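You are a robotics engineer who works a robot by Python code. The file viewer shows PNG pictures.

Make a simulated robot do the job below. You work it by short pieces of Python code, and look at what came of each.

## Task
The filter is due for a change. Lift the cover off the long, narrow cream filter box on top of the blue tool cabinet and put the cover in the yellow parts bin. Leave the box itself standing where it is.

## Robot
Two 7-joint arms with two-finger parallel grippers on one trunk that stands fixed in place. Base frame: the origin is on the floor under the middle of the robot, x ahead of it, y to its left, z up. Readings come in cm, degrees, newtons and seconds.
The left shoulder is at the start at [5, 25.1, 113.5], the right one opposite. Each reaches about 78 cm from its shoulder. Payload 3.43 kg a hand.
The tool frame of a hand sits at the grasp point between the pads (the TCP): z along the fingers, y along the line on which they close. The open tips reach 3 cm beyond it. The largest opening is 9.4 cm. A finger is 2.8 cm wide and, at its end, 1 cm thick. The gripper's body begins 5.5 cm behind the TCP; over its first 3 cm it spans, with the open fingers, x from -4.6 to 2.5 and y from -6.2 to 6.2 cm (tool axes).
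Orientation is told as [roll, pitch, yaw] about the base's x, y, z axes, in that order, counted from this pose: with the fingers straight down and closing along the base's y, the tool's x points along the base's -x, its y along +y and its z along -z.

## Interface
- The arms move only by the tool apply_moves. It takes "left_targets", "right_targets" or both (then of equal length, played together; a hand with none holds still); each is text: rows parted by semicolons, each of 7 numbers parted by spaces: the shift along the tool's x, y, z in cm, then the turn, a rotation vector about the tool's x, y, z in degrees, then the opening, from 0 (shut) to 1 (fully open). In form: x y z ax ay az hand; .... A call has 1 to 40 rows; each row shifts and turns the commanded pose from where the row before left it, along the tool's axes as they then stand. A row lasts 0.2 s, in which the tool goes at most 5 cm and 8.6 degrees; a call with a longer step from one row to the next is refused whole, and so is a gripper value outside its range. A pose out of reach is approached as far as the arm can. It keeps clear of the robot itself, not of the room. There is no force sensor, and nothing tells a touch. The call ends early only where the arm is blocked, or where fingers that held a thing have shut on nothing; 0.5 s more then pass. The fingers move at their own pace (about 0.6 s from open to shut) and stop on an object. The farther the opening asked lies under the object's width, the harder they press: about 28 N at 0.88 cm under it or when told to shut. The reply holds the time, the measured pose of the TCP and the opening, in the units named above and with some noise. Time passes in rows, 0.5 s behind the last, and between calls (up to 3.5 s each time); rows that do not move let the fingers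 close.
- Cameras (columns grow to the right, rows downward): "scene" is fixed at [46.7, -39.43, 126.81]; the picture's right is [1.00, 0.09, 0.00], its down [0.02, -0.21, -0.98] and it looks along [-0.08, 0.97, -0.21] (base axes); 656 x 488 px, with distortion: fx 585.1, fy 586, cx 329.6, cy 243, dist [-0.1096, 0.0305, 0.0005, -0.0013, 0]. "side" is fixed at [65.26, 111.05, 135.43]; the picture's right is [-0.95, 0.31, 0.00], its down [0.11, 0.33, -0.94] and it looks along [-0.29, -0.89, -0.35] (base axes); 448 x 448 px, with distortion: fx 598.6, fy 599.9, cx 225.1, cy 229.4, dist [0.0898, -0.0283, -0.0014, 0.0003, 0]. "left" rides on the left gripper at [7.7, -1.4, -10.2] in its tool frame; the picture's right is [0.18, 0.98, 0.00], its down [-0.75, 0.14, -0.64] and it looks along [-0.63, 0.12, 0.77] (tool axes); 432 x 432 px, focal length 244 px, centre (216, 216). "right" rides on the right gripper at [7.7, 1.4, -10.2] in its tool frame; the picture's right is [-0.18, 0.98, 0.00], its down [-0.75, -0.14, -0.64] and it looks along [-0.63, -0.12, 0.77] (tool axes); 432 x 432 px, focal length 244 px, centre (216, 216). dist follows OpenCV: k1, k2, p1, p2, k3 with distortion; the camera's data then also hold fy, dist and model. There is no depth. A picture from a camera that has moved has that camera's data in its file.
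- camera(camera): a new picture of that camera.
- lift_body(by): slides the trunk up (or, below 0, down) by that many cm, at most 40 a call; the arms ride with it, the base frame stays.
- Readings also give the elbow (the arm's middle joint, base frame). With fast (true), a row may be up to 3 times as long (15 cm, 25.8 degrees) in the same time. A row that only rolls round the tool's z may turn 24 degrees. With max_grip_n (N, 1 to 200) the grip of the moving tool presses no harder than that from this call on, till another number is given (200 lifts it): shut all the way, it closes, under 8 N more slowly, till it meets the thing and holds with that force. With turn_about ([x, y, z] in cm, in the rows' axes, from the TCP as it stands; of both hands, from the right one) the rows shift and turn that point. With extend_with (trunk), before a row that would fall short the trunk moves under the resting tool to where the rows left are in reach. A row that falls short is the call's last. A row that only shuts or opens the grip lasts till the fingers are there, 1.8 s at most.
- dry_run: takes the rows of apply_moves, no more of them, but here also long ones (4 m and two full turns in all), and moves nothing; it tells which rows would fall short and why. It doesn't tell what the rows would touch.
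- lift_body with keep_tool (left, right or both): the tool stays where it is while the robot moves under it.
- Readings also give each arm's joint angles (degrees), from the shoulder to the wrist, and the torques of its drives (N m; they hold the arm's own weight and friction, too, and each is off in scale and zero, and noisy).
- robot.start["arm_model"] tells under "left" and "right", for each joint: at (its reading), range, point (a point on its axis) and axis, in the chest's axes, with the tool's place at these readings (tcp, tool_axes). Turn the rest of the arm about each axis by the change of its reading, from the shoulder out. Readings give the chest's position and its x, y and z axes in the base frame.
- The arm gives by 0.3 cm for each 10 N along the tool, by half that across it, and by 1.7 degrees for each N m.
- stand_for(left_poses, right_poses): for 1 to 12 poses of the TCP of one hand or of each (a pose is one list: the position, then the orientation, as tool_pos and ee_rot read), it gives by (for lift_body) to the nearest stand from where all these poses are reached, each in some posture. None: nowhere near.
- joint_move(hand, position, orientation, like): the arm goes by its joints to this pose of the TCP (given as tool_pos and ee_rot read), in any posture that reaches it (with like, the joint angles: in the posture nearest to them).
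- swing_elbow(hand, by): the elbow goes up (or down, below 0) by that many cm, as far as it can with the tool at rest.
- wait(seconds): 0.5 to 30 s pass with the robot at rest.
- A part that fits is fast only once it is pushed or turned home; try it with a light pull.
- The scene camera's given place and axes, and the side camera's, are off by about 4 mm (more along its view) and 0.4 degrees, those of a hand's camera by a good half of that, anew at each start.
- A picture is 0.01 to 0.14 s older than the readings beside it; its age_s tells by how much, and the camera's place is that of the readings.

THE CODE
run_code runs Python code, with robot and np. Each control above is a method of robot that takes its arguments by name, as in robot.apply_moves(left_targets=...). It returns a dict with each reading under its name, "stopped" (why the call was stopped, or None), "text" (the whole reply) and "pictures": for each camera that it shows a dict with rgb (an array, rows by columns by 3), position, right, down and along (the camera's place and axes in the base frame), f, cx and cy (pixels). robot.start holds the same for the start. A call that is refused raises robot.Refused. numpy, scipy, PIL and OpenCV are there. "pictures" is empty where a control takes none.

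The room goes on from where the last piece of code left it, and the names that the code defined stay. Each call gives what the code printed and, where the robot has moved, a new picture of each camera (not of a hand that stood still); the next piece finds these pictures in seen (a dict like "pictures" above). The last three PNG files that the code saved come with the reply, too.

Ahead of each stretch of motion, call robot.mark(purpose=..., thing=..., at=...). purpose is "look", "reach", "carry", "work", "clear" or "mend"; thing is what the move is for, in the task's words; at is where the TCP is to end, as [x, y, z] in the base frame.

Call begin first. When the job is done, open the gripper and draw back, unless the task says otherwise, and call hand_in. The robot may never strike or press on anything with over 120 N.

Request:
begin()

```text
The code runs in /workdir/runs/start0.
time_s: 0.0
left_tool_pos: [20.71, 27.1, 125.14]
left_ee_rot: [0.0, 0.0, 0.0]
left_grip_width: 9.41
left_joint angles: [12.8, 131.8, 39.7, 115.6, -25.9, 106.9, -132.4]
left_joint torques: [1.55, 6.01, 2.64, -3.92, 0.01, 0.04, 0.01]
left_elbow: [1.99, 46.3, 134.07]
right_tool_pos: [33.64, 6.15, 122.33]
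right_ee_rot: [0.0, -0.1, 0.0]
right_grip_width: 9.38
right_joint angles: [119.6, -7.2, -69.1, 68.4, -66.4, 114.5, -93.6]
right_joint torques: [10.35, 3.24, 4.49, -2.42, -0.17, -0.21, 0.26]
right_elbow: [29.97, -19.43, 128.78]
trunk travel left (down, up): [-35.1, 8.1]
chest position: [-0.01, -0.12, 113.65]
chest axes: [[1.0, 0.0, 0.0], [0.0, 1.0, 0.0], [0.0, 0.0, 1.0]]
at 0 s; pictures: scene, right, left, side
```

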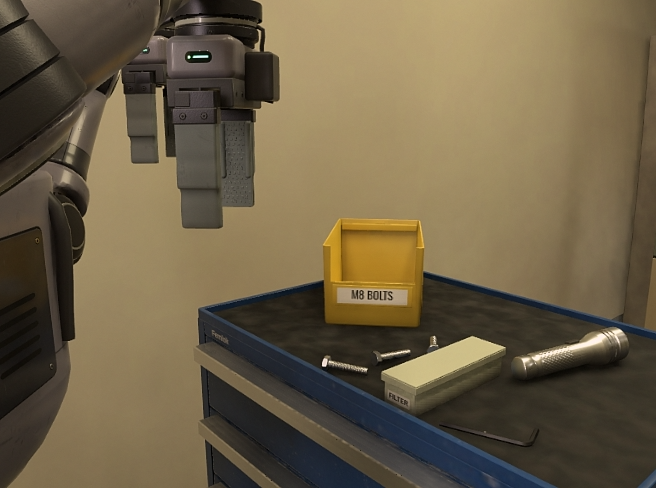

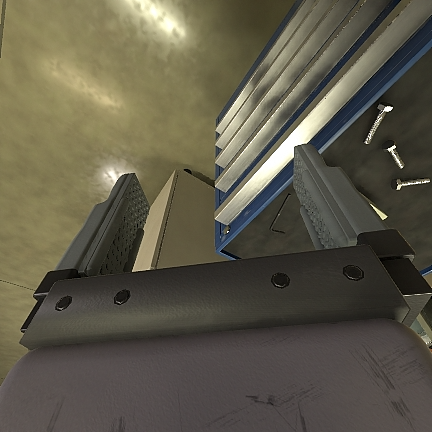

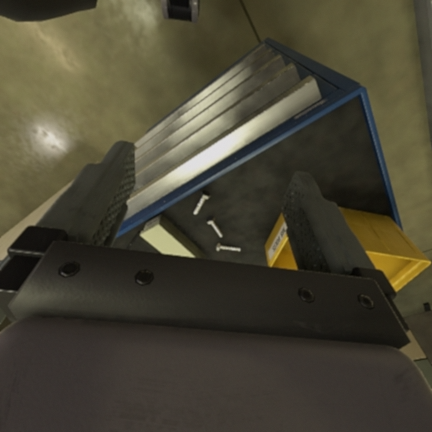

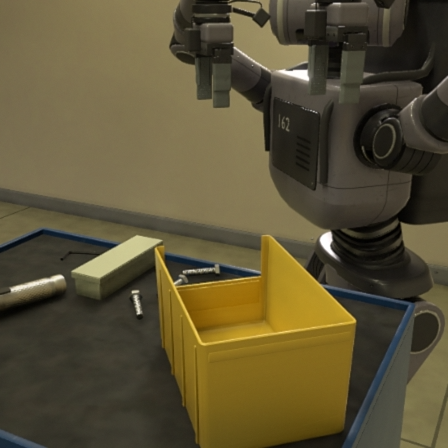

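```python
from PIL import Image
import cv2
S=robot.start
print(S.keys())
for k,p in S['pictures'].items():
    print(k,{a:b for a,b in p.items() if a!='rgb'})
print(S['arm_model'])
def crop(p,box,sc,name):
    im=Image.fromarray(p['rgb']).crop(box)
    im=im.resize((im.width*sc,im.height*sc),Image.BICUBIC); im.save(name)
P=S['pictures']
crop(P['scene'],(360,320,530,430),7,'a.png')
crop(P['side'],(55,220,185,315),8,'b.png')
crop(P['scene'],(300,200,450,340),7,'c.png')
```

```text
dict_keys(['stopped', 'text', 'time_s', 'left_tool_pos', 'left_ee_rot', 'left_grip_width', 'left_joint angles', 'left_joint torques', 'left_elbow', 'right_tool_pos', 'right_ee_rot', 'right_grip_width', 'right_joint angles', 'right_joint torques', 'right_elbow', 'trunk travel left (down, up)', 'chest position', 'chest axes', 'pictures', 'arm_model'])
scene {'position': array([ 46.7 , -39.43, 126.81]), 'right': array([0.9962, 0.0866, 0.    ]), 'down': array([ 0.0182, -0.209 , -0.9777]), 'along': array([-0.0846,  0.9741, -0.2098]), 'f': 585.1, 'cx': 329.6, 'cy': 243.0, 'fy': 586.0, 'dist': array([-0.1096,  0.0305,  0.0005, -0.0013,  0.    ]), 'model': 'radial', 'age_s': 0.068}
right {'position': array([ 25.95,   7.82, 132.48]), 'right': array([0.1852, 0.9827, 0.0018]), 'down': array([ 0.7534, -0.1432,  0.6417]), 'along': array([ 0.6309, -0.1175, -0.7669]), 'f': 244.1, 'cx': 216.0, 'cy': 216.0, 'age_s': 0.029}
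left {'position': array([ 13.18,  25.74, 135.54]), 'right': array([-1.849e-01,  9.828e-01, -5.000e-04]), 'down': array([0.7524, 0.1419, 0.6432]), 'along': array([ 0.6322,  0.1186, -0.7657]), 'f': 244.1, 'cx': 216.0, 'cy': 216.0, 'age_s': 0.041}
side {'position': array([ 65.26, 111.05, 135.43]), 'right': array([-0.9514,  0.308 ,  0.    ]), 'down': array([ 0.1074,  0.3318, -0.9372]), 'along': array([-0.2887, -0.8917, -0.3487]), 'f': 598.6, 'cx': 225.1, 'cy': 229.4, 'fy': 599.9, 'dist': array([ 0.0898, -0.0283, -0.0014,  0.0003,  0.    ]), 'model': 'radial', 'age_s': 0.075}
{'left': {'at': [12.83, 131.8, 39.65, 115.61, -25.91, 106.95, -132.45], 'range': [[-66.0, 170.0], [-23.0, 147.0], [-147.0, 147.0], [2.0, 144.0], [-164.0, 164.0], [-115.0, 115.0], [-172.0, 172.0]], 'point': [[5.0, 18.67, 0.0], [5.0, 25.11, 0.0], [3.68, 31.77, 5.8], [1.88, 46.45, 20.61], [8.12, 40.92, 25.02], [20.77, 27.1, 30.73], [20.77, 27.1, 25.23]], 'axis': [[0.0, -1.0, 0.0], [0.975, 0.0, 0.2221], [0.1481, -0.7454, -0.6499], [0.7497, 0.5132, -0.4179], [-0.6457, 0.7058, -0.2915], [0.7378, 0.675, 0.0001], [-0.0001, -0.0001, 1.0]], 'slides': [False, False, False, False, False, False, False], 'tcp': [20.77, 27.1, 11.73], 'tool_axes': [[-1.0, -0.0001, -0.0001], [-0.0001, 1.0, 0.0001], [0.0001, 0.0001, -1.0]]}, 'right': {'at': [119.63, -7.21, -69.14, 68.43, -66.4, 114.46, -93.6], 'range': [[-66.0, 170.0], [-23.0, 147.0], [-147.0, 147.0], [2.0, 144.0], [-164.0, 164.0], [-115.0, 115.0], [-172.0, 172.0]], 'point': [[5.0, -18.67, 0.0], [5.0, -25.11, 0.0], [12.7, -23.99, 4.38], [30.11, -19.52, 15.1], [32.46, -11.6, 19.64], [33.6, 6.19, 27.75], [33.6, 6.19, 22.25]], 'axis': [[0.0, -1.0, 0.0], [0.4944, 0.0, -0.8692], [0.8624, 0.1256, 0.4905], [-0.4231, -0.3532, 0.8344], [0.0585, 0.9083, 0.4142], [-0.998, 0.0639, 0.0007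], [-0.0007, 0.0002, -1.0]], 'slides': [False, False, False, False, False, False, False], 'tcp': [33.59, 6.19, 8.75], 'tool_axes': [[-1.0, 0.0012, 0.0007], [0.0012, 1.0, 0.0002], [-0.0007, 0.0002, -1.0]]}}
at 0 s; pictures: a.png, b.png, c.png
```

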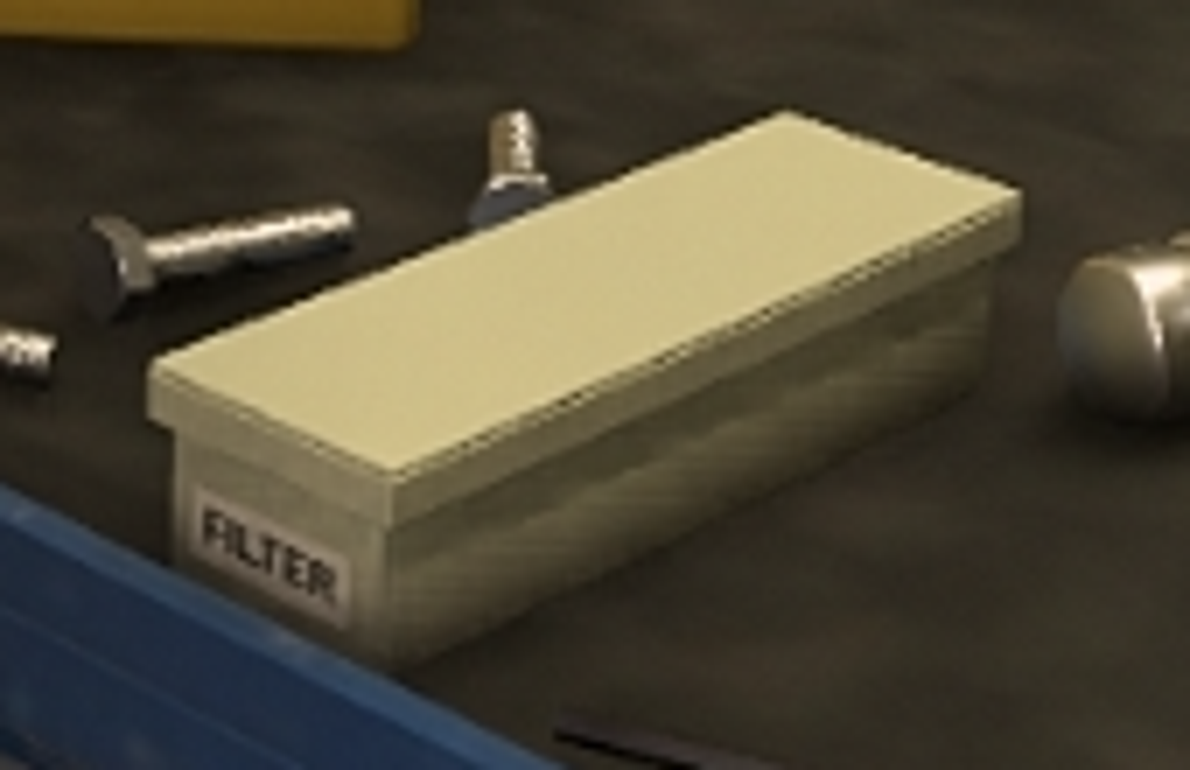

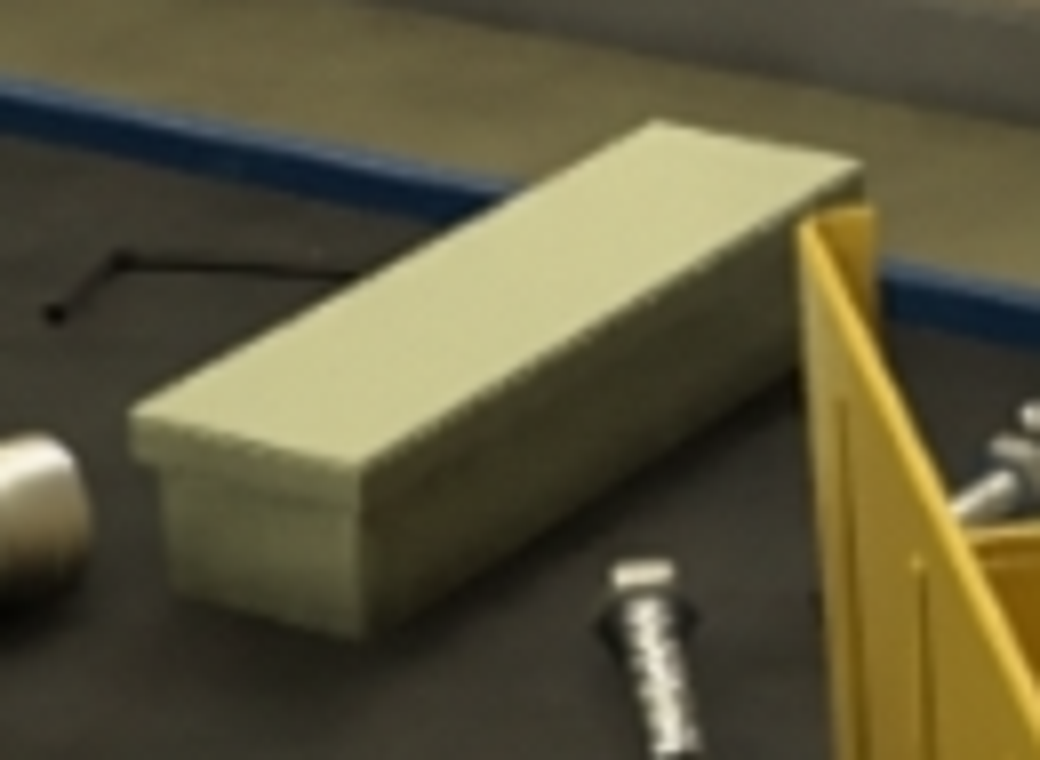

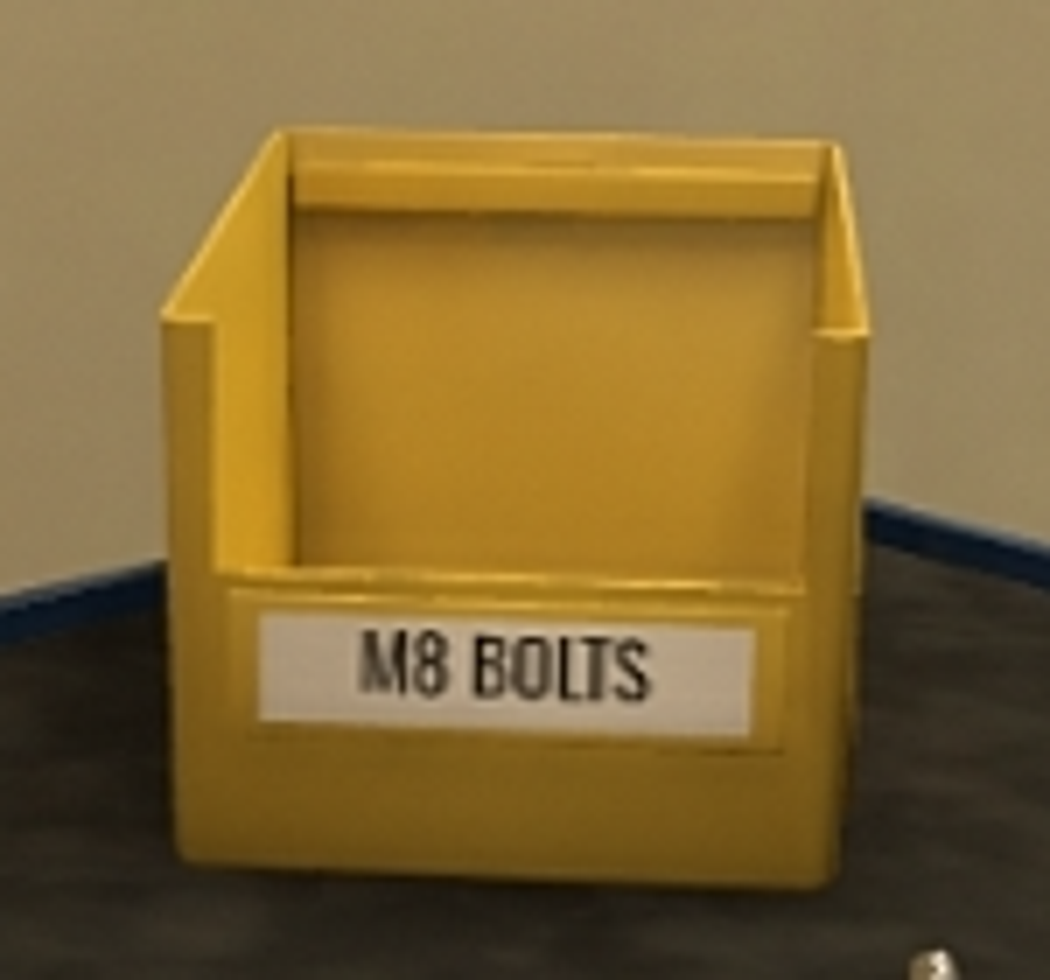

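```python
def K(p): return np.array([[p['f'],0,p['cx']],[0,p.get('fy',p['f']),p['cy']],[0,0,1.]])
def ray(p,uv):
    d=p.get('dist',np.zeros(5))
    n=cv2.undistortPoints(np.array([[uv]],float),K(p),np.array(d,float))[0,0]
    v=n[0]*p['right']+n[1]*p['down']+p['along']
    return np.array(p['position'],float),v/np.linalg.norm(v)
def proj(p,X):
    X=np.atleast_2d(np.array(X,float))-p['position']
    c=np.stack([X@p['right'],X@p['down'],X@p['along']],1)
    o,_=cv2.projectPoints(c,np.zeros(3),np.zeros(3),K(p),np.array(p.get('dist',np.zeros(5)),float))
    return o[:,0]
def tri(*obs):
    A=np.zeros((3,3));b=np.zeros(3);R=[]
    for p,uv in obs:
        o,d=ray(p,uv);M=np.eye(3)-np.outer(d,d);A+=M;b+=M@o;R.append((o,M))
    X=np.linalg.solve(A,b)
    return X,[round(float(np.linalg.norm(M@(X-o))),2) for o,M in R]
def onz(p,uv,z):
    o,d=ray(p,uv);return o+d*(z-o[2])/d[2]
def uc(box,sc,x,y): return (box[0]+(x+.5)/sc-.5,box[1]+(y+.5)/sc-.5)
a=lambda x,y:uc((360,320),7,x,y); b=lambda x,y:uc((55,220),8,x,y); c=lambda x,y:uc((300,200),7,x,y)
sc_={'A':a(149,362),'B':a(391,478),'C':a(1022,190),'D':a(786,110)}
sd_={'A':b(864,162),'B':b(657,119),'C':b(129,411),'D':b(361,469)}
np.set_printoptions(precision=2,suppress=True)
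C={}
for k in 'ABCD':
    C[k],e=tri((P['scene'],sc_[k]),(P['side'],sd_[k]));print(k,C[k],e)
for u,v in ['AB','BC','CD','DA']: print(u,v,np.linalg.norm(C[u]-C[v]),np.degrees(np.arctan2(*(C[v]-C[u])[1::-1])))
crop(P['side'],(140,220,380,448),5,'a.png')
crop(P['left'],(110,170,290,290),6,'b.png')
crop(P['right'],(330,90,432,250),6,'c.png')
```

```text
A [47.   20.77 99.51] [0.18, 0.18]
B [50.58 16.92 99.49] [0.19, 0.19]
C [62.22 28.63 99.55] [0.21, 0.21]
D [58.62 32.42 99.53] [0.25, 0.25]
A B 5.2655862443706996 -47.0418873623657
B C 16.515017217945292 45.1860252521869
C D 5.228923760072323 133.63376077433637
D A 16.45191364802543 -134.93459661857057
at 0 s; pictures: a.png, b.png, c.png
```

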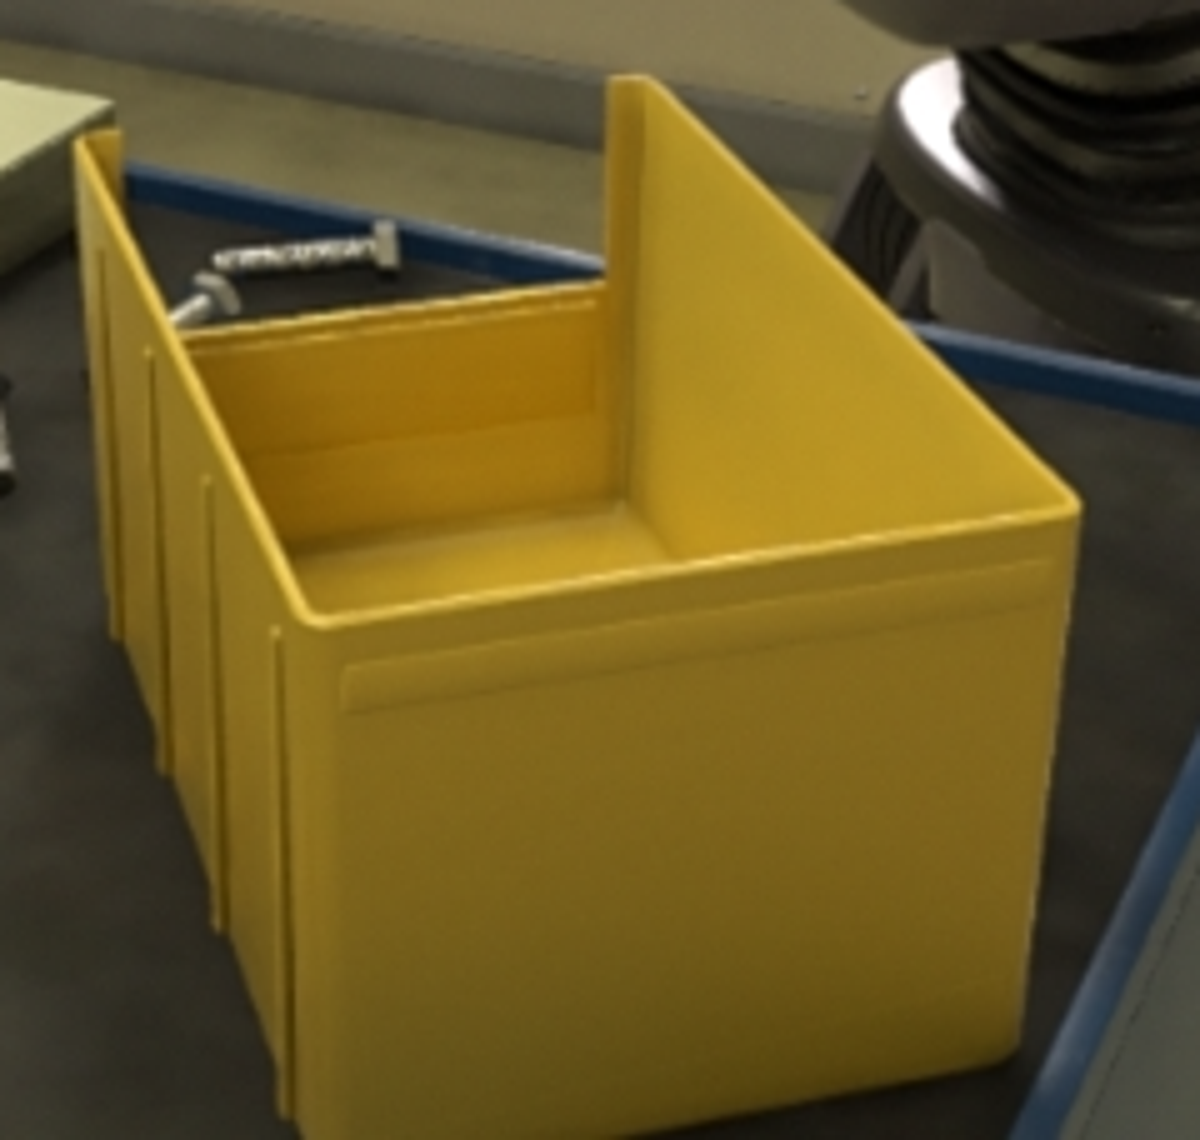

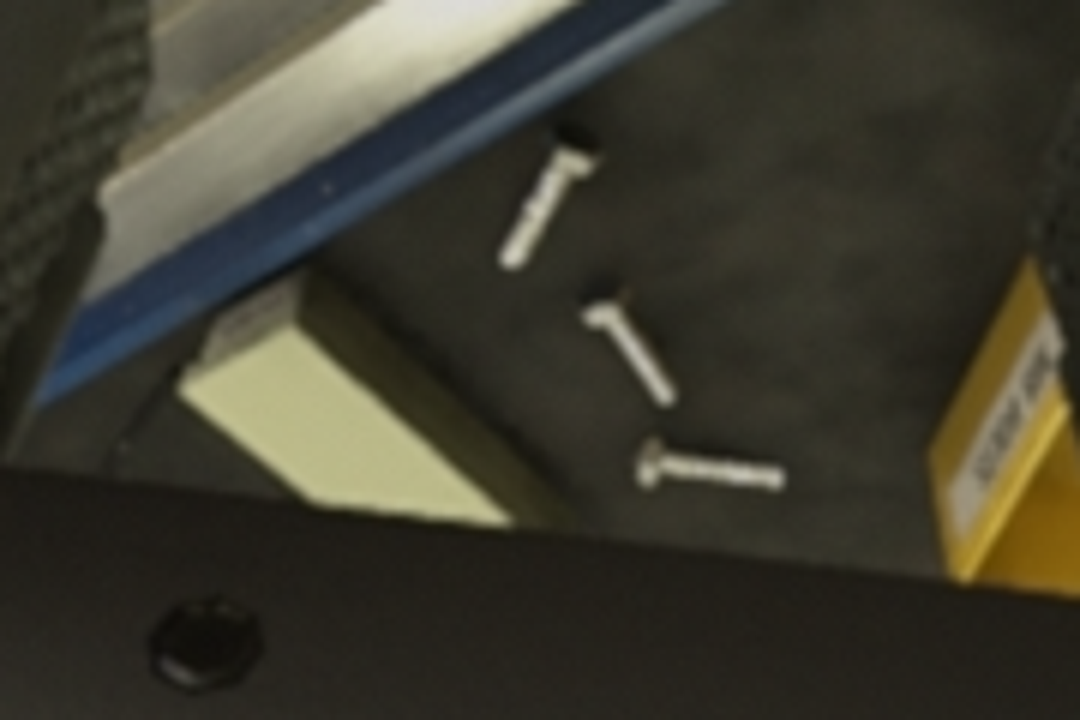

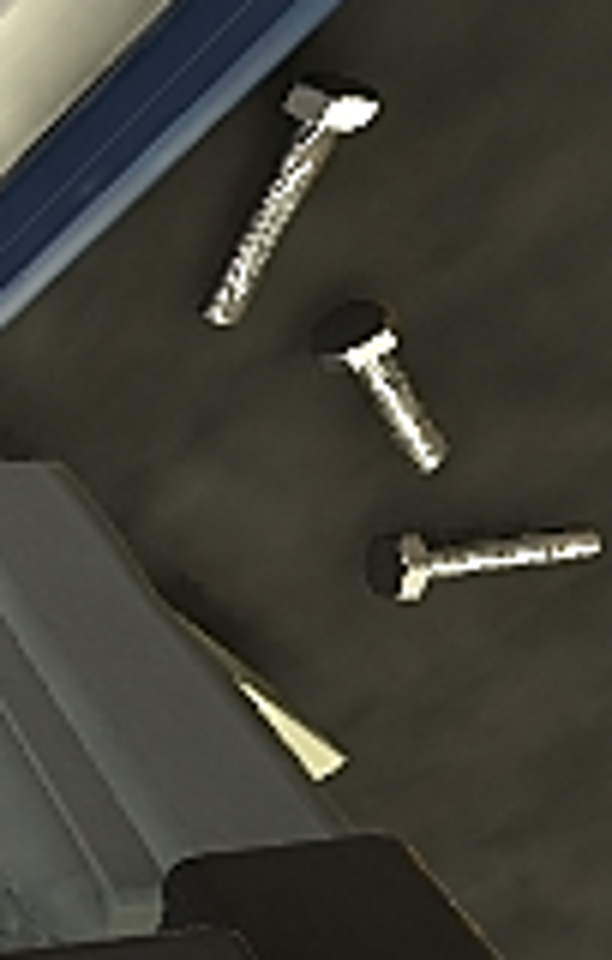

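```python
s5=lambda x,y:uc((140,220),5,x,y); l6=lambda x,y:uc((110,170),6,x,y); r6=lambda x,y:uc((330,90),6,x,y)
B={}
for k,u,v in [('FL',c(163,316),s5(648,77)),('FR',c(869,334),s5(76,137)),('BL',c(279,128),s5(1084,505)),('BR',c(839,143),s5(308,628))]:
    B[k],e=tri((P['scene'],u),(P['side'],v));print(k,B[k],e)
for u,v in [('FL','FR'),('FR','BR'),('BL','BR'),('FL','BL')]: print(u,v,np.linalg.norm(B[u]-B[v]),np.degrees(np.arctan2(*(B[v]-B[u])[1::-1])))
print('front lip L',tri((P['scene'],c(216,572)),(P['side'],s5(606,283))))
print('A',tri((P['scene'],sc_['A']),(P['side'],sd_['A']),(P['left'],l6(293,322))))
print('B',tri((P['scene'],sc_['B']),(P['side'],sd_['B']),(P['left'],l6(180,386))))
print('D',tri((P['scene'],sc_['D']),(P['side'],sd_['D']),(P['right'],r6(347,762))))
print('left on z',onz(P['left'],l6(293,322),99.5),onz(P['left'],l6(180,386),99.5),onz(P['right'],r6(347,762),99.5))
def zat(p,uv,xy):
    o,d=ray(p,uv);t=np.dot(np.array(xy[:2])-o[:2],d[:2])/np.dot(d[:2],d[:2]);return o+t*d
print('skirt',zat(P['scene'],a(391,528),C['B']),zat(P['scene'],a(149,417),C['A']),zat(P['scene'],a(1020,240),C['C']),zat(P['side'],b(361,510),C['D']),zat(P['side'],b(131,457),C['C']))
print('box foot',zat(P['scene'],a(388,675),C['B']+[0,.5,0]),zat(P['side'],b(361,642),C['D']-[0,.5,0]))
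print('bin foot',zat(P['scene'],c(180,862),B['FL']),zat(P['scene'],c(832,890),B['FR']),zat(P['side'],s5(1020,1055),B['BL']))
print('bin inner floor',zat(P['side'],s5(625,505),B['FL']+[.3,.3,0]))
print('bolt3 tip',tri((P['scene'],a(513,115)),(P['left'],l6(783,477)),(P['right'],r6(603,545))))
print('bolt3 head',tri((P['scene'],a(511,200)),(P['left'],l6(648,463)),(P['right'],r6(400,567)),(P['side'],b(645,600))))
print('bolt2 tip',tri((P['scene'],a(352,225)),(P['left'],l6(670,402)),(P['right'],r6(435,465))))
print('torch end',onz(P['scene'],a(1100,340),97.3),onz(P['side'],b(70,510),97.3))
```

```text
FL [ 38.24  45.48 108.3 ] [0.09, 0.09]
FR [ 52.98  44.93 108.31] [0.25, 0.25]
BL [ 39.07  68.62 108.48] [0.13, 0.13]
BR [ 53.79  68.17 108.37] [0.28, 0.28]
FL FR 14.748202076635339 -2.113013926454756
FR BR 23.255895114315138 88.00176347248225
BL BR 14.73151036673247 -1.7369926043094401
FL BL 23.159741157733844 87.95925827428887
front lip L (array([ 39.32,  45.46, 102.71]), [0.16, 0.16])
A (array([46.96, 20.54, 99.5 ]), [0.22, 0.18, 0.08])
B (array([50.57, 16.81, 99.5 ]), [0.19, 0.19, 0.03])
D (array([58.66, 32.42, 99.57]), [0.21, 0.29, 0.11])
left on z [46.89 20.48 99.5 ] [50.57 16.78 99.5 ] [58.87 32.52 99.5 ]
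skirt [50.8  16.9  98.66] [47.19 20.77 98.52] [62.46 28.58 98.67] [58.42 32.43 98.71] [62.06 28.64 98.59]
box foot [50.89 17.39 95.96] [58.56 31.92 95.89]
bin foot [38.66 45.51 95.97] [52.88 44.94 95.95] [39.33 68.46 96.49]
bin inner floor [38.61 45.75 96.38]
bolt3 tip (array([54.44, 39.44, 96.63]), [0.13, 0.24, 0.25])
bolt3 head (array([53.91, 33.9 , 97.02]), [0.14, 0.15, 0.09, 0.18])
bolt2 tip (array([51.05, 34.2 , 96.45]), [0.13, 0.17, 0.22])
torch end [63.73 27.48 97.3 ] [63.18 27.76 97.3 ]
at 0 s; pictures: none, as the robot has not moved
```

```python
from scipy.spatial.transform import Rotation as Rot, Slerp
R0=np.diag([-1.,1,-1])
def Rof(rpy): return Rot.from_euler('xyz',rpy,degrees=True).as_matrix()@R0
def rows(start,poses):
    p,R=np.array(start[0],float),Rof(start[1]);out=[]
    for q,rpy,g in poses:
        q=np.array(q,float);Rn=Rof(rpy)
        d=R.T@(q-p);rv=Rot.from_matrix(R.T@Rn).as_rotvec(degrees=True)
        out.append(' '.join('%.4f'%v for v in [*d,*rv,g]));p,R=q,Rn
    return '; '.join(out)
st=(S['left_tool_pos'],S['left_ee_rot'])
path=[([54.6,24.6,108],[0,0,45],.85),([54.6,24.6,101.3],[0,0,45],.85),([54.6,24.6,114],[0,0,45],.85),([46,56,114],[0,0,88],.85),([46,56,99.5],[0,0,88],.85)]
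print(robot.dry_run(left_targets=rows(st,path))['text'])
crop(P['scene'],(100,0,300,240),4,'a.png')
crop(P['side'],(170,0,400,120),5,'b.png')
```

```text
left hand would fall short: row 1, 2, 3 (row 1: joint 1, 2 at its end (1 is at the shoulder); short by 1.6 cm and 2.0 degrees; another posture of the arm reaches the last pose; with extend_with the robot looks for a place from which the rows are in reach)
at 0 s; pictures: scene, side, a.png, b.png
```

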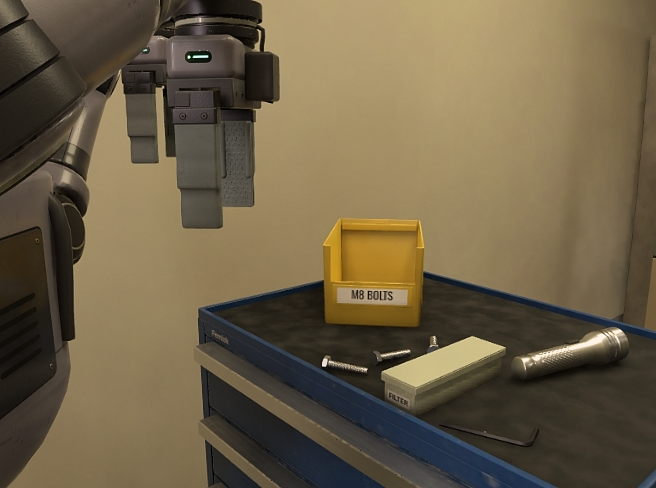

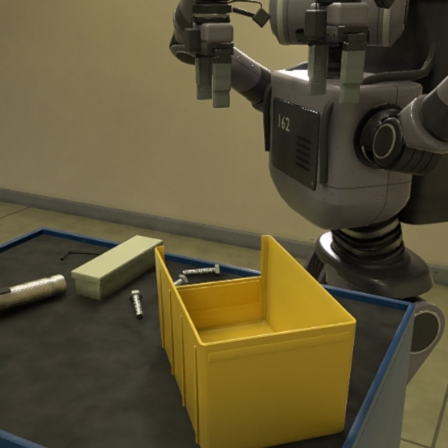

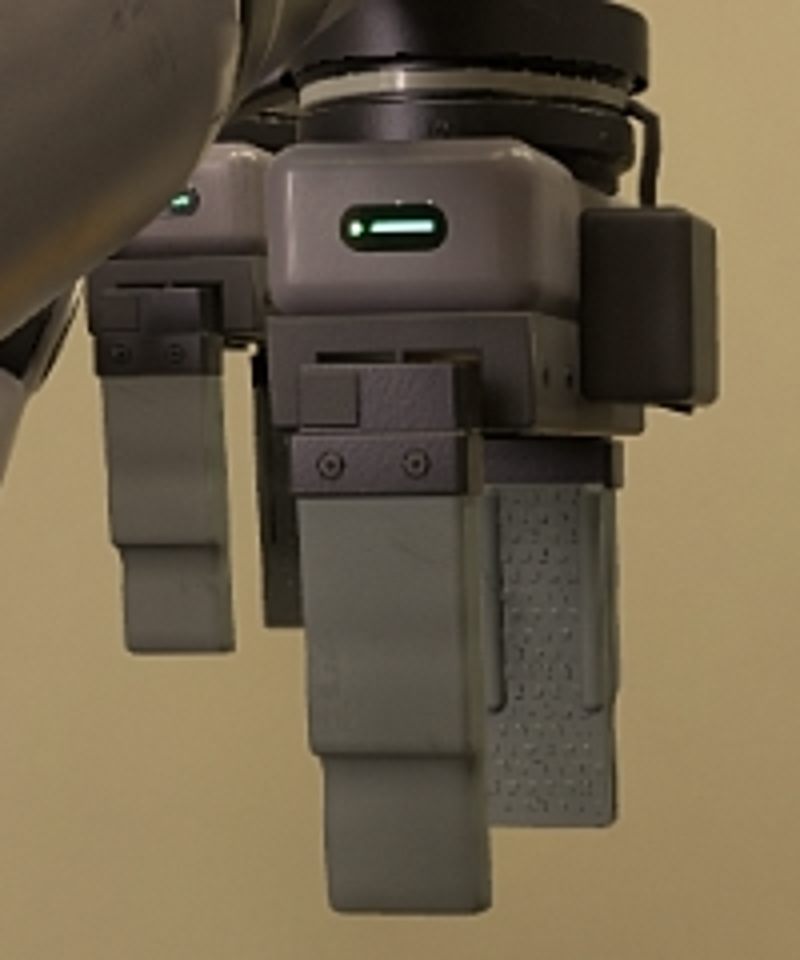

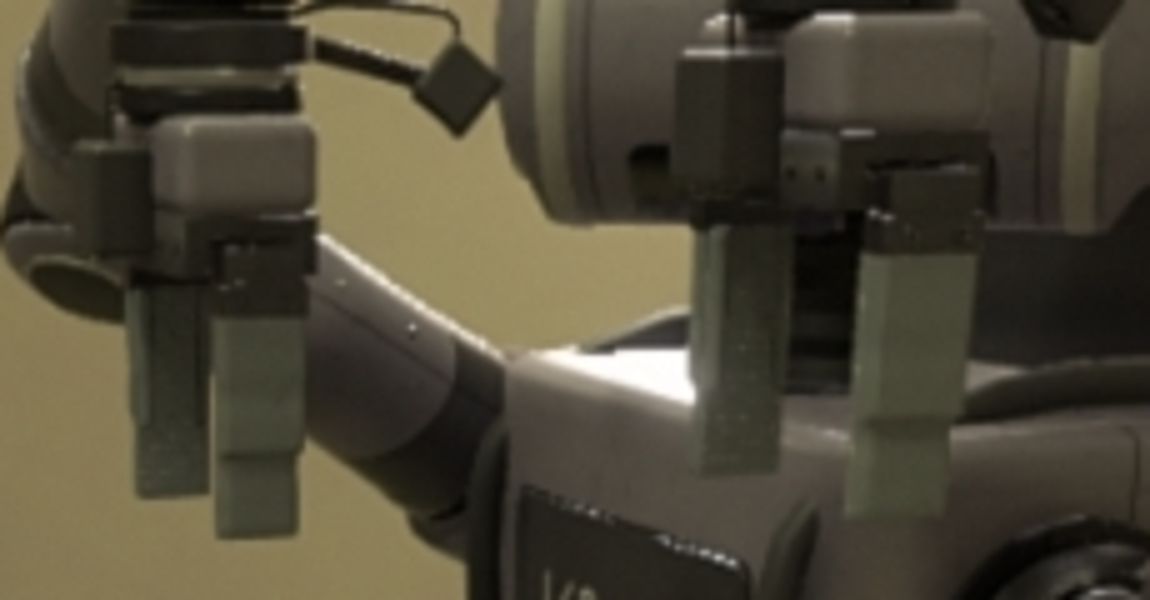

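```python
from scipy.optimize import least_squares
M=S['arm_model']
chest=np.array(S['chest position'])
def fk(h,q,ch=None):
    ch=chest if ch is None else np.array(ch)
    m=M[h];R=np.eye(3);t=np.zeros(3);pts=[]
    for i in range(7):
        p=np.array(m['point'][i]);ax=np.array(m['axis'][i]);ax=ax/np.linalg.norm(ax)
        pts.append(R@p+t+ch)
        Ri=Rot.from_rotvec(ax*np.radians(q[i]-m['at'][i])).as_matrix()
        t=R@(p-Ri@p)+t;R=R@Ri
    return R@np.array(m['tcp'])+t+ch,R@np.array(m['tool_axes']).T,np.array(pts)
def ik(h,pos,rpy,q0,w=0.003):
    rg=np.array(M[h]['range']);Rt=Rof(rpy)
    def f(q):
        p,R,_=fk(h,q);return np.r_[p-pos,Rot.from_matrix(R.T@Rt).as_rotvec(degrees=True)*.5,w*(q-q0)]
    r=least_squares(f,np.clip(q0,rg[:,0]+.1,rg[:,1]-.1),bounds=(rg[:,0],rg[:,1]))
    return r.x,np.linalg.norm(r.fun[:6])
rng=np.random.default_rng(0);rg=np.array(M['left']['range'])
q_now=np.array(S['left_joint angles'])
sol=[]
for i in range(60):
    q,e=ik('left',np.array([54.6,24.6,108]),[0,0,45],rng.uniform(rg[:,0],rg[:,1]))
    if e<.1: sol.append(q)
sol.sort(key=lambda q:q[0])
for q in sol: print(q.round(0),fk('left',q)[2][3].round(0),'margin',np.minimum(q-rg[:,0],rg[:,1]-q).min().round(0),'dist',np.abs(q-q_now).max().round(0))
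print(robot.stand_for(left_poses=[[*p,*r] for p,r,g in path])['text'])
```

```text
[  91.   29.  -64.   66.   79. -115.   80.] [ 32.  38. 115.] margin 0.0 dist 222.0
[  91.   29.  -64.   66.   79. -115.   80.] [ 32.  38. 115.] margin 0.0 dist 222.0
[  91.   29.  -64.   66. -101.  115. -100.] [ 32.  38. 115.] margin 0.0 dist 103.0
[  91.   29.  -64.   66.   79. -115.   80.] [ 32.  38. 115.] margin 0.0 dist 222.0
[  91.   29.  -64.   66.   79. -115.   80.] [ 32.  38. 115.] margin 0.0 dist 222.0
[  91.   29.  -64.   66.   79. -115.   80.] [ 32.  38. 115.] margin 0.0 dist 222.0
[  91.   29.  -64.   66. -101.  115. -100.] [ 32.  38. 115.] margin 0.0 dist 103.0
[  91.   29.  -64.   66.   79. -115.   80.] [ 32.  38. 115.] margin 0.0 dist 222.0
[  93.   30.  -67.   66.  -98.  113. -100.] [ 32.  38. 116.] margin 2.0 dist 107.0
[  99.   31.  -78.   66.   90. -108.   80.] [ 31.  39. 118.] margin 7.0 dist 215.0
[ 104.   32.  -88.   66.  -83.  103. -100.] [ 31.  39. 120.] margin 12.0 dist 127.0
[ 106.   32.  -91.   66.   99. -102.   80.] [ 30.  39. 121.] margin 13.0 dist 212.0
[ 108.   32.  -95.   66.  102. -100.   79.] [ 30.  39. 122.] margin 15.0 dist 212.0
[ 109.   32.  -97.   66.  -77.   99. -101.] [ 30.  39. 122.] margin 16.0 dist 137.0
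[ 110.   32.  -99.   66.  -75.   98. -101.] [ 30.  39. 122.] margin 17.0 dist 139.0
[ 112.   31. -102.   66.  107.  -97.   78.] [ 30.  39. 123.] margin 18.0 dist 211.0
[ 112.   31. -103.   66.  -72.   96. -102.] [ 30.  39. 123.] margin 19.0 dist 143.0
[ 115.   30. -109.   66.  112.  -94.   77.] [ 29.  38. 124.] margin 21.0 dist 210.0
[ 119.   29. -117.   66.  117.  -90.   76.] [ 29.  38. 126.] margin 25.0 dist 208.0
[ 123.   27. -126.   66.  124.  -87.   74.] [ 28.  37. 128.] margin 21.0 dist 206.0
[ 129.  -23.  139.   66. -135.  -81.   22.] [ 28.  15. 130.] margin 0.0 dist 188.0
[ 132.  -19.  147.   66.   37.   78. -155.] [ 27.  16. 131.] margin 0.0 dist 151.0
[ 132.  -19.  147.   66. -143.  -78.   25.] [ 27.  16. 131.] margin 0.0 dist 185.0
[ 132.   19. -147.   66.  143.  -78.   65.] [ 27.  33. 131.] margin 0.0 dist 198.0
[ 132.   19. -147.   66.  -37.   78. -115.] [ 27.  33. 131.] margin 0.0 dist 187.0
[ 132.  -19.  147.   66. -143.  -78.   25.] [ 27.  16. 131.] margin 0.0 dist 185.0
by: 0.0
at 0 s; pictures: scene, side
```

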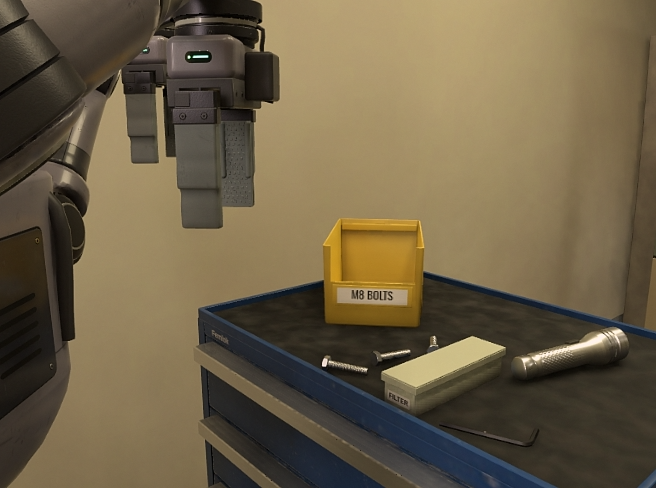

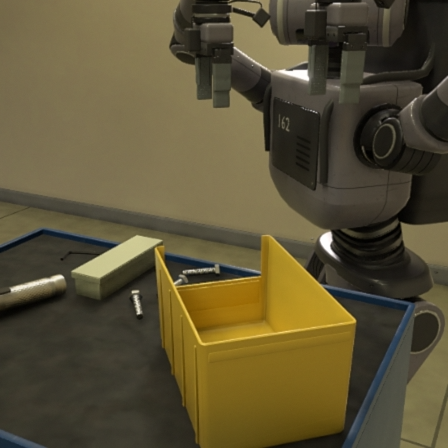

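```python
for zz in (108,111):
  for seed in ([97,31,-74,66,-93,110,-100],[104,32,-88,66,-83,103,-100],[112,31,-103,66,-72,96,-102]):
    q,e=ik('left',np.array([54.6,24.6,zz]),[0,0,45],np.array(seed,float))
    print(zz,q.round(0),e)
    for s in np.linspace(0,1,9):
        p,R,pts=fk('left',q_now+(q-q_now)*s);print('   ',p.round(1),R[:,2].round(2),'elbow',pts[3].round(0),'wrist',pts[5].round(0))
q=np.array([104,32,-88,66,-83,103,-100.])
for p,r,g in path:
    q,e=ik('left',np.array(p),r,q);print(p,q.round(0),round(e,3),fk('left',q)[2][3].round(0))
print(fk('right',S['right_joint angles'])[2])
```

```text
108 [  97.   31.  -74.   66.  -93.  110. -100.] 1.1242301352294035e-05
    [ 20.8  27.  125.4] [ 0. -0. -1.] elbow [  2.  46. 134.] wrist [ 21.  27. 144.]
    [ 23.6  34.  126.1] [ 0.14 -0.21 -0.97] elbow [  1.  51. 128.] wrist [ 21.  38. 144.]
    [ 26.8  40.1 123.9] [ 0.22 -0.38 -0.9 ] elbow [  2.  53. 122.] wrist [ 23.  47. 141.]
    [ 31.1  43.7 119.6] [ 0.23 -0.51 -0.83] elbow [  5.  55. 116.] wrist [ 27.  53. 135.]
    [ 36.6  43.7 114.6] [ 0.18 -0.58 -0.8 ] elbow [ 10.  54. 112.] wrist [ 33.  55. 130.]
    [ 42.3  40.4 110.4] [ 0.08 -0.58 -0.81] elbow [ 16.  52. 110.] wrist [ 41.  51. 126.]
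    [ 47.4  35.  107.7] [-0.01 -0.49 -0.87] elbow [ 23.  49. 111.] wrist [ 48.  44. 124.]
    [ 51.5  29.3 106.8] [-0.05 -0.29 -0.96] elbow [ 28.  44. 113.] wrist [ 52.  35. 125.]
    [ 54.6  24.6 108. ] [ 0.  0. -1.] elbow [ 31.  39. 117.] wrist [ 55.  25. 127.]
108 [ 104.   32.  -88.   66.  -83.  103. -100.] 2.248759312203099e-05
    [ 20.8  27.  125.4] [ 0. -0. -1.] elbow [  2.  46. 134.] wrist [ 21.  27. 144.]
    [ 23.6  33.8 126. ] [ 0.13 -0.24 -0.96] elbow [  0.  51. 128.] wrist [ 21.  38. 144.]
    [ 26.9  39.7 123.7] [ 0.2  -0.43 -0.88] elbow [  1.  53. 122.] wrist [ 23.  48. 140.]
    [ 31.4  42.8 119.3] [ 0.21 -0.57 -0.8 ] elbow [  5.  55. 116.] wrist [ 27.  54. 134.]
    [ 37.   42.2 114.4] [ 0.15 -0.64 -0.75] elbow [ 10.  54. 113.] wrist [ 34.  54. 129.]
    [ 42.7  38.3 110.3] [ 0.05 -0.64 -0.77] elbow [ 17.  52. 111.] wrist [ 42.  50. 125.]
    [ 47.5  32.9 107.7] [-0.04 -0.53 -0.85] elbow [ 23.  49. 112.] wrist [ 48.  43. 124.]
    [ 51.3  27.8 106.7] [-0.07 -0.31 -0.95] elbow [ 28.  44. 115.] wrist [ 53.  34. 125.]
    [ 54.6  24.6 108. ] [ 0. -0. -1.] elbow [ 31.  39. 120.] wrist [ 55.  25. 127.]
108 [ 112.   31. -103.   66.  -72.   96. -102.] 1.1501979276138254e-05
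    [ 20.8  27.  125.4] [ 0. -0. -1.] elbow [  2.  46. 134.] wrist [ 21.  27. 144.]
    [ 23.6  33.7 125.8] [ 0.12 -0.27 -0.95] elbow [  0.  51. 128.] wrist [ 21.  39. 144.]
    [ 27.   39.2 123.3] [ 0.19 -0.49 -0.85] elbow [  1.  53. 122.] wrist [ 23.  49. 140.]
    [ 31.8  41.7 118.9] [ 0.18 -0.64 -0.75] elbow [  5.  55. 116.] wrist [ 28.  54. 133.]
    [ 37.5  40.2 114.1] [ 0.11 -0.71 -0.7 ] elbow [ 11.  54. 113.] wrist [ 35.  54. 127.]
    [ 43.1  35.6 110.1] [ 0.   -0.7  -0.72] elbow [ 17.  52. 112.] wrist [ 43.  49. 124.]
    [ 47.6  30.1 107.5] [-0.09 -0.58 -0.81] elbow [ 23.  49. 114.] wrist [ 49.  41. 123.]
    [ 51.2  25.9 106.4] [-0.1  -0.34 -0.94] elbow [ 28.  44. 118.] wrist [ 53.  32. 124.]
    [ 54.6  24.6 108. ] [ 0. -0. -1.] elbow [ 30.  39. 123.] wrist [ 55.  25. 127.]
111 [ 100.   29.  -74.   62.  -92.  113. -101.] 0.0002818770036081129
    [ 20.8  27.  125.4] [ 0. -0. -1.] elbow [  2.  46. 134.] wrist [ 21.  27. 144.]
    [ 23.5  34.1 126.4] [ 0.14 -0.22 -0.97] elbow [  1.  51. 128.] wrist [ 21.  38. 145.]
    [ 26.6  40.4 124.4] [ 0.22 -0.39 -0.89] elbow [  2.  53. 122.] wrist [ 22.  48. 141.]
    [ 31.   44.1 120.2] [ 0.24 -0.52 -0.82] elbow [  5.  55. 116.] wrist [ 26.  54. 136.]
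    [ 36.6  44.1 115.4] [ 0.18 -0.6  -0.78] elbow [ 11.  54. 112.] wrist [ 33.  55. 130.]
    [ 42.5  40.6 111.6] [ 0.08 -0.6  -0.8 ] elbow [ 17.  52. 110.] wrist [ 41.  52. 127.]
    [ 47.7  35.2 109.4] [-0.01 -0.5  -0.86] elbow [ 23.  48. 111.] wrist [ 48.  45. 126.]
    [ 51.7  29.3 109.1] [-0.05 -0.3  -0.95] elbow [ 28.  44. 114.] wrist [ 53.  35. 127.]
    [ 54.6  24.6 111. ] [ 0. -0. -1.] elbow [ 31.  38. 119.] wrist [ 55.  25. 130.]
111 [ 107.   30.  -87.   62.  -82.  107. -101.] 0.000297133343425445
    [ 20.8  27.  125.4] [ 0. -0. -1.] elbow [  2.  46. 134.] wrist [ 21.  27. 144.]
    [ 23.5  34.  126.2] [ 0.13 -0.25 -0.96] elbow [  0.  51. 128.] wrist [ 21.  39. 144.]
    [ 26.7  40.  124.1] [ 0.21 -0.44 -0.87] elbow [  1.  53. 122.] wrist [ 23.  48. 141.]
    [ 31.2  43.1 119.8] [ 0.21 -0.58 -0.79] elbow [  5.  55. 116.] wrist [ 27.  54. 135.]
    [ 36.9  42.5 115.2] [ 0.15 -0.66 -0.74] elbow [ 11.  54. 112.] wrist [ 34.  55. 129.]
    [ 42.8  38.6 111.5] [ 0.04 -0.65 -0.76] elbow [ 17.  52. 111.] wrist [ 42.  51. 126.]
    [ 47.7  33.  109.4] [-0.05 -0.54 -0.84] elbow [ 23.  49. 113.] wrist [ 49.  43. 125.]
    [ 51.5  27.9 109. ] [-0.08 -0.32 -0.94] elbow [ 28.  44. 116.] wrist [ 53.  34. 127.]
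    [ 54.6  24.6 111. ] [ 0. -0. -1.] elbow [ 31.  38. 122.] wrist [ 55.  25. 130.]
111 [ 115.   29. -102.   62.  -71.  100. -103.] 0.0002856945915463234
    [ 20.8  27.  125.4] [ 0. -0. -1.] elbow [  2.  46. 134.] wrist [ 21.  27. 144.]
    [ 23.5  33.8 126.1] [ 0.12 -0.28 -0.95] elbow [  0.  51. 128.] wrist [ 21.  39. 144.]
    [ 26.8  39.5 123.7] [ 0.19 -0.5  -0.85] elbow [  1.  54. 122.] wrist [ 23.  49. 140.]
    [ 31.6  42.  119.4] [ 0.18 -0.65 -0.74] elbow [  5.  55. 116.] wrist [ 28.  54. 133.]
    [ 37.5  40.6 114.9] [ 0.1  -0.72 -0.68] elbow [ 11.  54. 113.] wrist [ 36.  54. 128.]
    [ 43.2  36.  111.3] [-0.01 -0.71 -0.71] elbow [ 18.  52. 112.] wrist [ 43.  49. 125.]
    [ 47.8  30.3 109.2] [-0.1  -0.58 -0.81] elbow [ 24.  48. 114.] wrist [ 50.  41. 124.]
    [ 51.4  26.  108.7] [-0.1  -0.34 -0.93] elbow [ 28.  44. 119.] wrist [ 53.  33. 126.]
    [ 54.6  24.6 111. ] [ 0. -0. -1.] elbow [ 30.  38. 124.] wrist [ 55.  25. 130.]
[54.6, 24.6, 108] [ 104.   32.  -88.   66.  -83.  103. -100.] 0.0 [ 31.  39. 120.]
[54.6, 24.6, 101.3] [ 98.  34. -90.  71. -85.  96. -98.] 0.0 [ 30.  40. 117.]
[54.6, 24.6, 114] [ 110.   28.  -87.   58.  -81.  110. -103.] 0.001 [ 31.  37. 123.]
[46, 56, 114] [ 116.   58.  -92.   49.  -93.  114. -102.] 0.0 [ 20.  49. 121.]
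[46, 56, 99.5] [101.  69. -96.  65. -88.  95. -96.] 0.001 [ 18.  52. 116.]
[[  4.99 -18.79 113.65]
 [  4.99 -25.23 113.65]
 [ 12.69 -24.11 118.03]
 [ 30.11 -19.65 128.74]
 [ 32.46 -11.73 133.28]
 [ 33.61   6.05 141.41]
 [ 33.61   6.05 135.91]]
at 0 s; pictures: none, as the robot has not moved
```

```python
from scipy.spatial import cKDTree
def boxpts(lo,hi,n=1.0):
    g=np.meshgrid(*[np.linspace(l,h,max(2,int((h-l)/n)+1)) for l,h in zip(lo,hi)]);return np.stack([x.ravel() for x in g],1)
G=np.vstack([boxpts([-1.4,4.7,-5.5],[1.4,6.2,3]),boxpts([-1.4,-6.2,-5.5],[1.4,-4.7,3]),boxpts([-4.6,-6.2,-12],[2.5,6.2,-5.5]),boxpts([6,-3.5,-13],[11,.7,-8.5])])
rim=np.vstack([np.linspace(B[u],B[v],40) for u,v in [('FL','FR'),('FR','BR'),('BL','BR'),('FL','BL')]])
T=cKDTree(rim)
print('cabinet corners',onz(P['scene'],(199,308),97.3),onz(P['side'],(416,302),97.3))
for end in ([54.6,24.6,112],[54.6,24.6,115],[52.5,22.5,115],[52.5,22.5,117],[51,23,117]):
  for seed in ([104,32,-88,66,-83,103,-100],[112,31,-103,66,-72,96,-102]):
    q,e=ik('left',np.array(end),[0,0,45],np.array(seed,float))
    cl=[];ca=[];dev=[]
    p0=fk('left',q_now)[0];u=np.array(end)-p0;u/=np.linalg.norm(u)
    for s in np.linspace(0,1,41):
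        p,R,pts=fk('left',q_now+(q-q_now)*s)
        cl.append(T.query(G@R.T+p)[0].min());ca.append(T.query(np.linspace(pts[3],pts[5],20))[0].min())
        dev.append(np.linalg.norm(np.cross(p-p0,u)))
    print(end,q.round(0),round(e,3),'hand',round(min(cl),1),'forearm axis',round(min(ca),1),'dev',round(max(dev),1))
```

```text
cabinet corners [18.36 46.76 97.3 ] [17.61 48.66 97.3 ]
[54.6, 24.6, 112] [ 108.   29.  -87.   61.  -82.  108. -102.] 0.0 hand 1.3 forearm axis 10.7 dev 17.6
[54.6, 24.6, 112] [ 115.   29. -102.   61.  -71.  101. -104.] 0.0 hand 1.7 forearm axis 11.1 dev 16.2
[54.6, 24.6, 115] [ 111.   27.  -87.   56.  -81.  111. -104.] 0.001 hand 1.5 forearm axis 11.3 dev 18.2
[54.6, 24.6, 115] [ 118.   27. -102.   56.  -70.  105. -106.] 0.001 hand 2.4 forearm axis 11.5 dev 16.8
[52.5, 22.5, 115] [111.  29. -86.  64. -79. 111. -97.] 0.0 hand 3.3 forearm axis 12.1 dev 17.6
[52.5, 22.5, 115] [ 119.   28. -101.   64.  -68.  104.  -99.] 0.0 hand 3.9 forearm axis 12.6 dev 16.2
[52.5, 22.5, 117] [113.  27. -85.  61. -79. 113. -98.] 0.0 hand 3.3 forearm axis 12.4 dev 18.0
[52.5, 22.5, 117] [ 120.   27. -100.   61.  -68.  106. -100.] 0.0 hand 4.3 forearm axis 12.8 dev 16.7
[51, 23, 117] [113.  30. -85.  66. -78. 113. -95.] 0.0 hand 4.2 forearm axis 13.3 dev 17.2
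[51, 23, 117] [ 121.   30. -100.   66.  -67.  106.  -98.] 0.0 hand 5.1 forearm axis 13.8 dev 15.9
at 0 s; pictures: none, as the robot has not moved
```

```python
for via in ([30,27,108],[32,33,112],[40,33,120],[35,25,106],[45,25,125]):
    pth=[(via,[0,0,20],1)]+path
    print(via,robot.dry_run(left_targets=rows(st,pth))['text'][:200])
```

```text
[30, 27, 108] left hand would fall short: row 2, 3, 4 (row 2: joint 1, 2 at its end (1 is at the shoulder); short by 1.0 cm and 1.0 degrees; another posture of the arm reaches the last pose; with extend_with the ro
[32, 33, 112] left hand would fall short: row 2, 3, 4 (row 2: joint 1, 2 at its end (1 is at the shoulder); short by 1.0 cm and 1.0 degrees; another posture of the arm reaches the last pose; with extend_with the ro
[40, 33, 120] left hand would fall short: row 2, 3, 4 (row 2: joint 1, 2 at its end (1 is at the shoulder); short by 1.2 cm and 1.0 degrees; another posture of the arm reaches the last pose; with extend_with the ro
[35, 25, 106] left hand would fall short: row 2, 3, 4 (row 2: joint 1, 2 at its end (1 is at the shoulder); short by 1.3 cm and 2.0 degrees; another posture of the arm reaches the last pose; with extend_with the ro
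[45, 25, 125] left hand would fall short: row 2, 3, 4 (row 2: joint 1, 2 at its end (1 is at the shoulder); short by 3.6 cm and 5.0 degrees; another posture of the arm reaches the last pose; with extend_with the ro
at 0 s; pictures: scene, side
```

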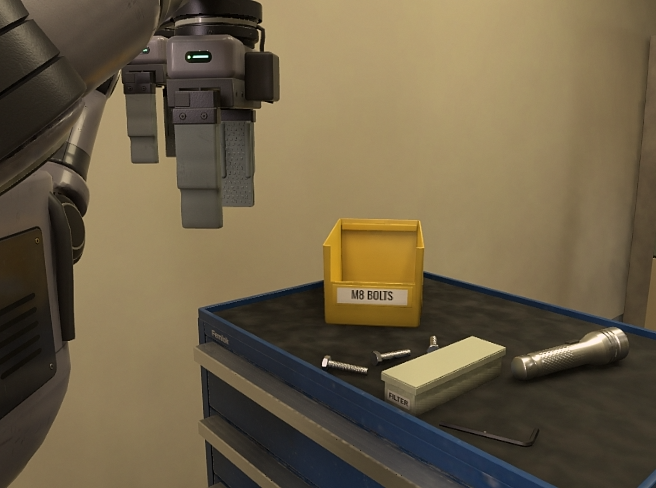

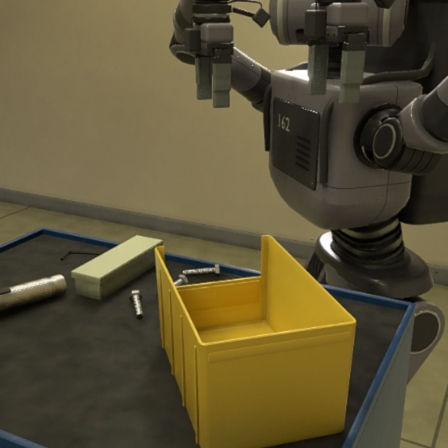

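```python
robot.mark(purpose="reach",thing="cover of the filter box",at=[51,22.5,117])
r=robot.joint_move(hand="left",position=[51,22.5,117],orientation=[0,0,45],like=[121,30,-100,66,-67,106,-98])
print(r['text'])
```

```text
time_s: 4.4
left_tool_pos: [50.94, 22.48, 116.97]
left_ee_rot: [0.0, 0.0, 45.0]
left_grip_width: 9.41
left_joint angles: [120.4, 29.3, -98.2, 66.3, -68.3, 106.9, -96.6]
left_joint torques: [9.28, -1.71, 5.95, -1.58, 0.07, 0.03, -0.01]
left_elbow: [28.26, 38.18, 126.6]
right_tool_pos: [33.64, 6.16, 122.32]
right_ee_rot: [0.0, -0.1, 0.0]
right_grip_width: 9.38
right_joint angles: [119.9, -7.0, -69.7, 68.6, -65.9, 114.0, -93.7]
right_joint torques: [10.17, 3.56, 4.77, -2.51, -0.11, -0.16, 0.25]
right_elbow: [29.94, -19.6, 128.88]
trunk travel left (down, up): [-35.1, 8.1]
chest position: [0.03, 0.05, 113.58]
chest axes: [[1.0, 0.0, 0.0], [0.0, 1.0, 0.0], [0.0, 0.0, 1.0]]
at 4 s; pictures: scene, left, side
```

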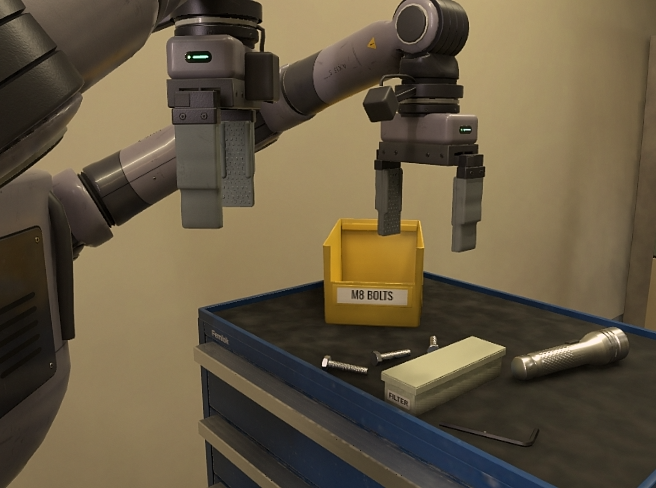

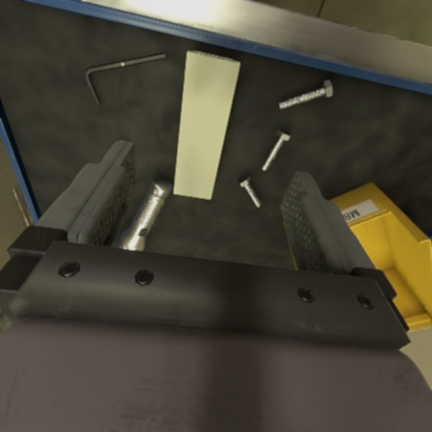

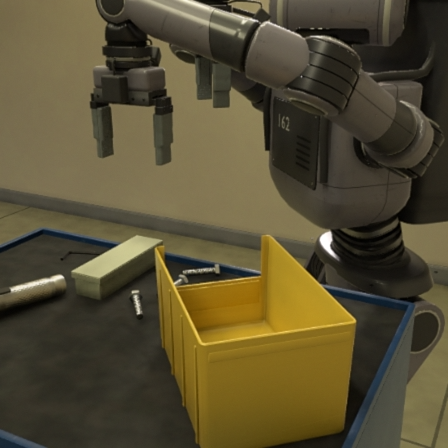

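```python
P1=dict(seen);r1=r
def overlay(p,box,sc,pts,name):
    im=np.array(Image.fromarray(p['rgb']).crop(box).resize(((box[2]-box[0])*sc,(box[3]-box[1])*sc),Image.BICUBIC))
    for u,v in proj(p,pts):
        cv2.drawMarker(im,(int(round((u+.5-box[0])*sc-.5)),int(round((v+.5-box[1])*sc-.5))),(255,0,0),cv2.MARKER_CROSS,12,1)
    Image.fromarray(im).save(name)
def tips(r):
    w=r['left_grip_width']/2
    return np.array([[x,s*(w+t),3] for x in(-1.4,1.4) for s in(-1,1) for t in (0,1)])@Rof(r['left_ee_rot']).T+r['left_tool_pos']
overlay(P1['left'],(140,35,290,215),6,list(C.values()),'a.png')
overlay(P1['scene'],(355,80,505,265),6,tips(r),'b.png')
overlay(P1['side'],(75,50,190,175),8,tips(r),'c.png')
```

```text
at 4 s; pictures: a.png, b.png, c.png
```

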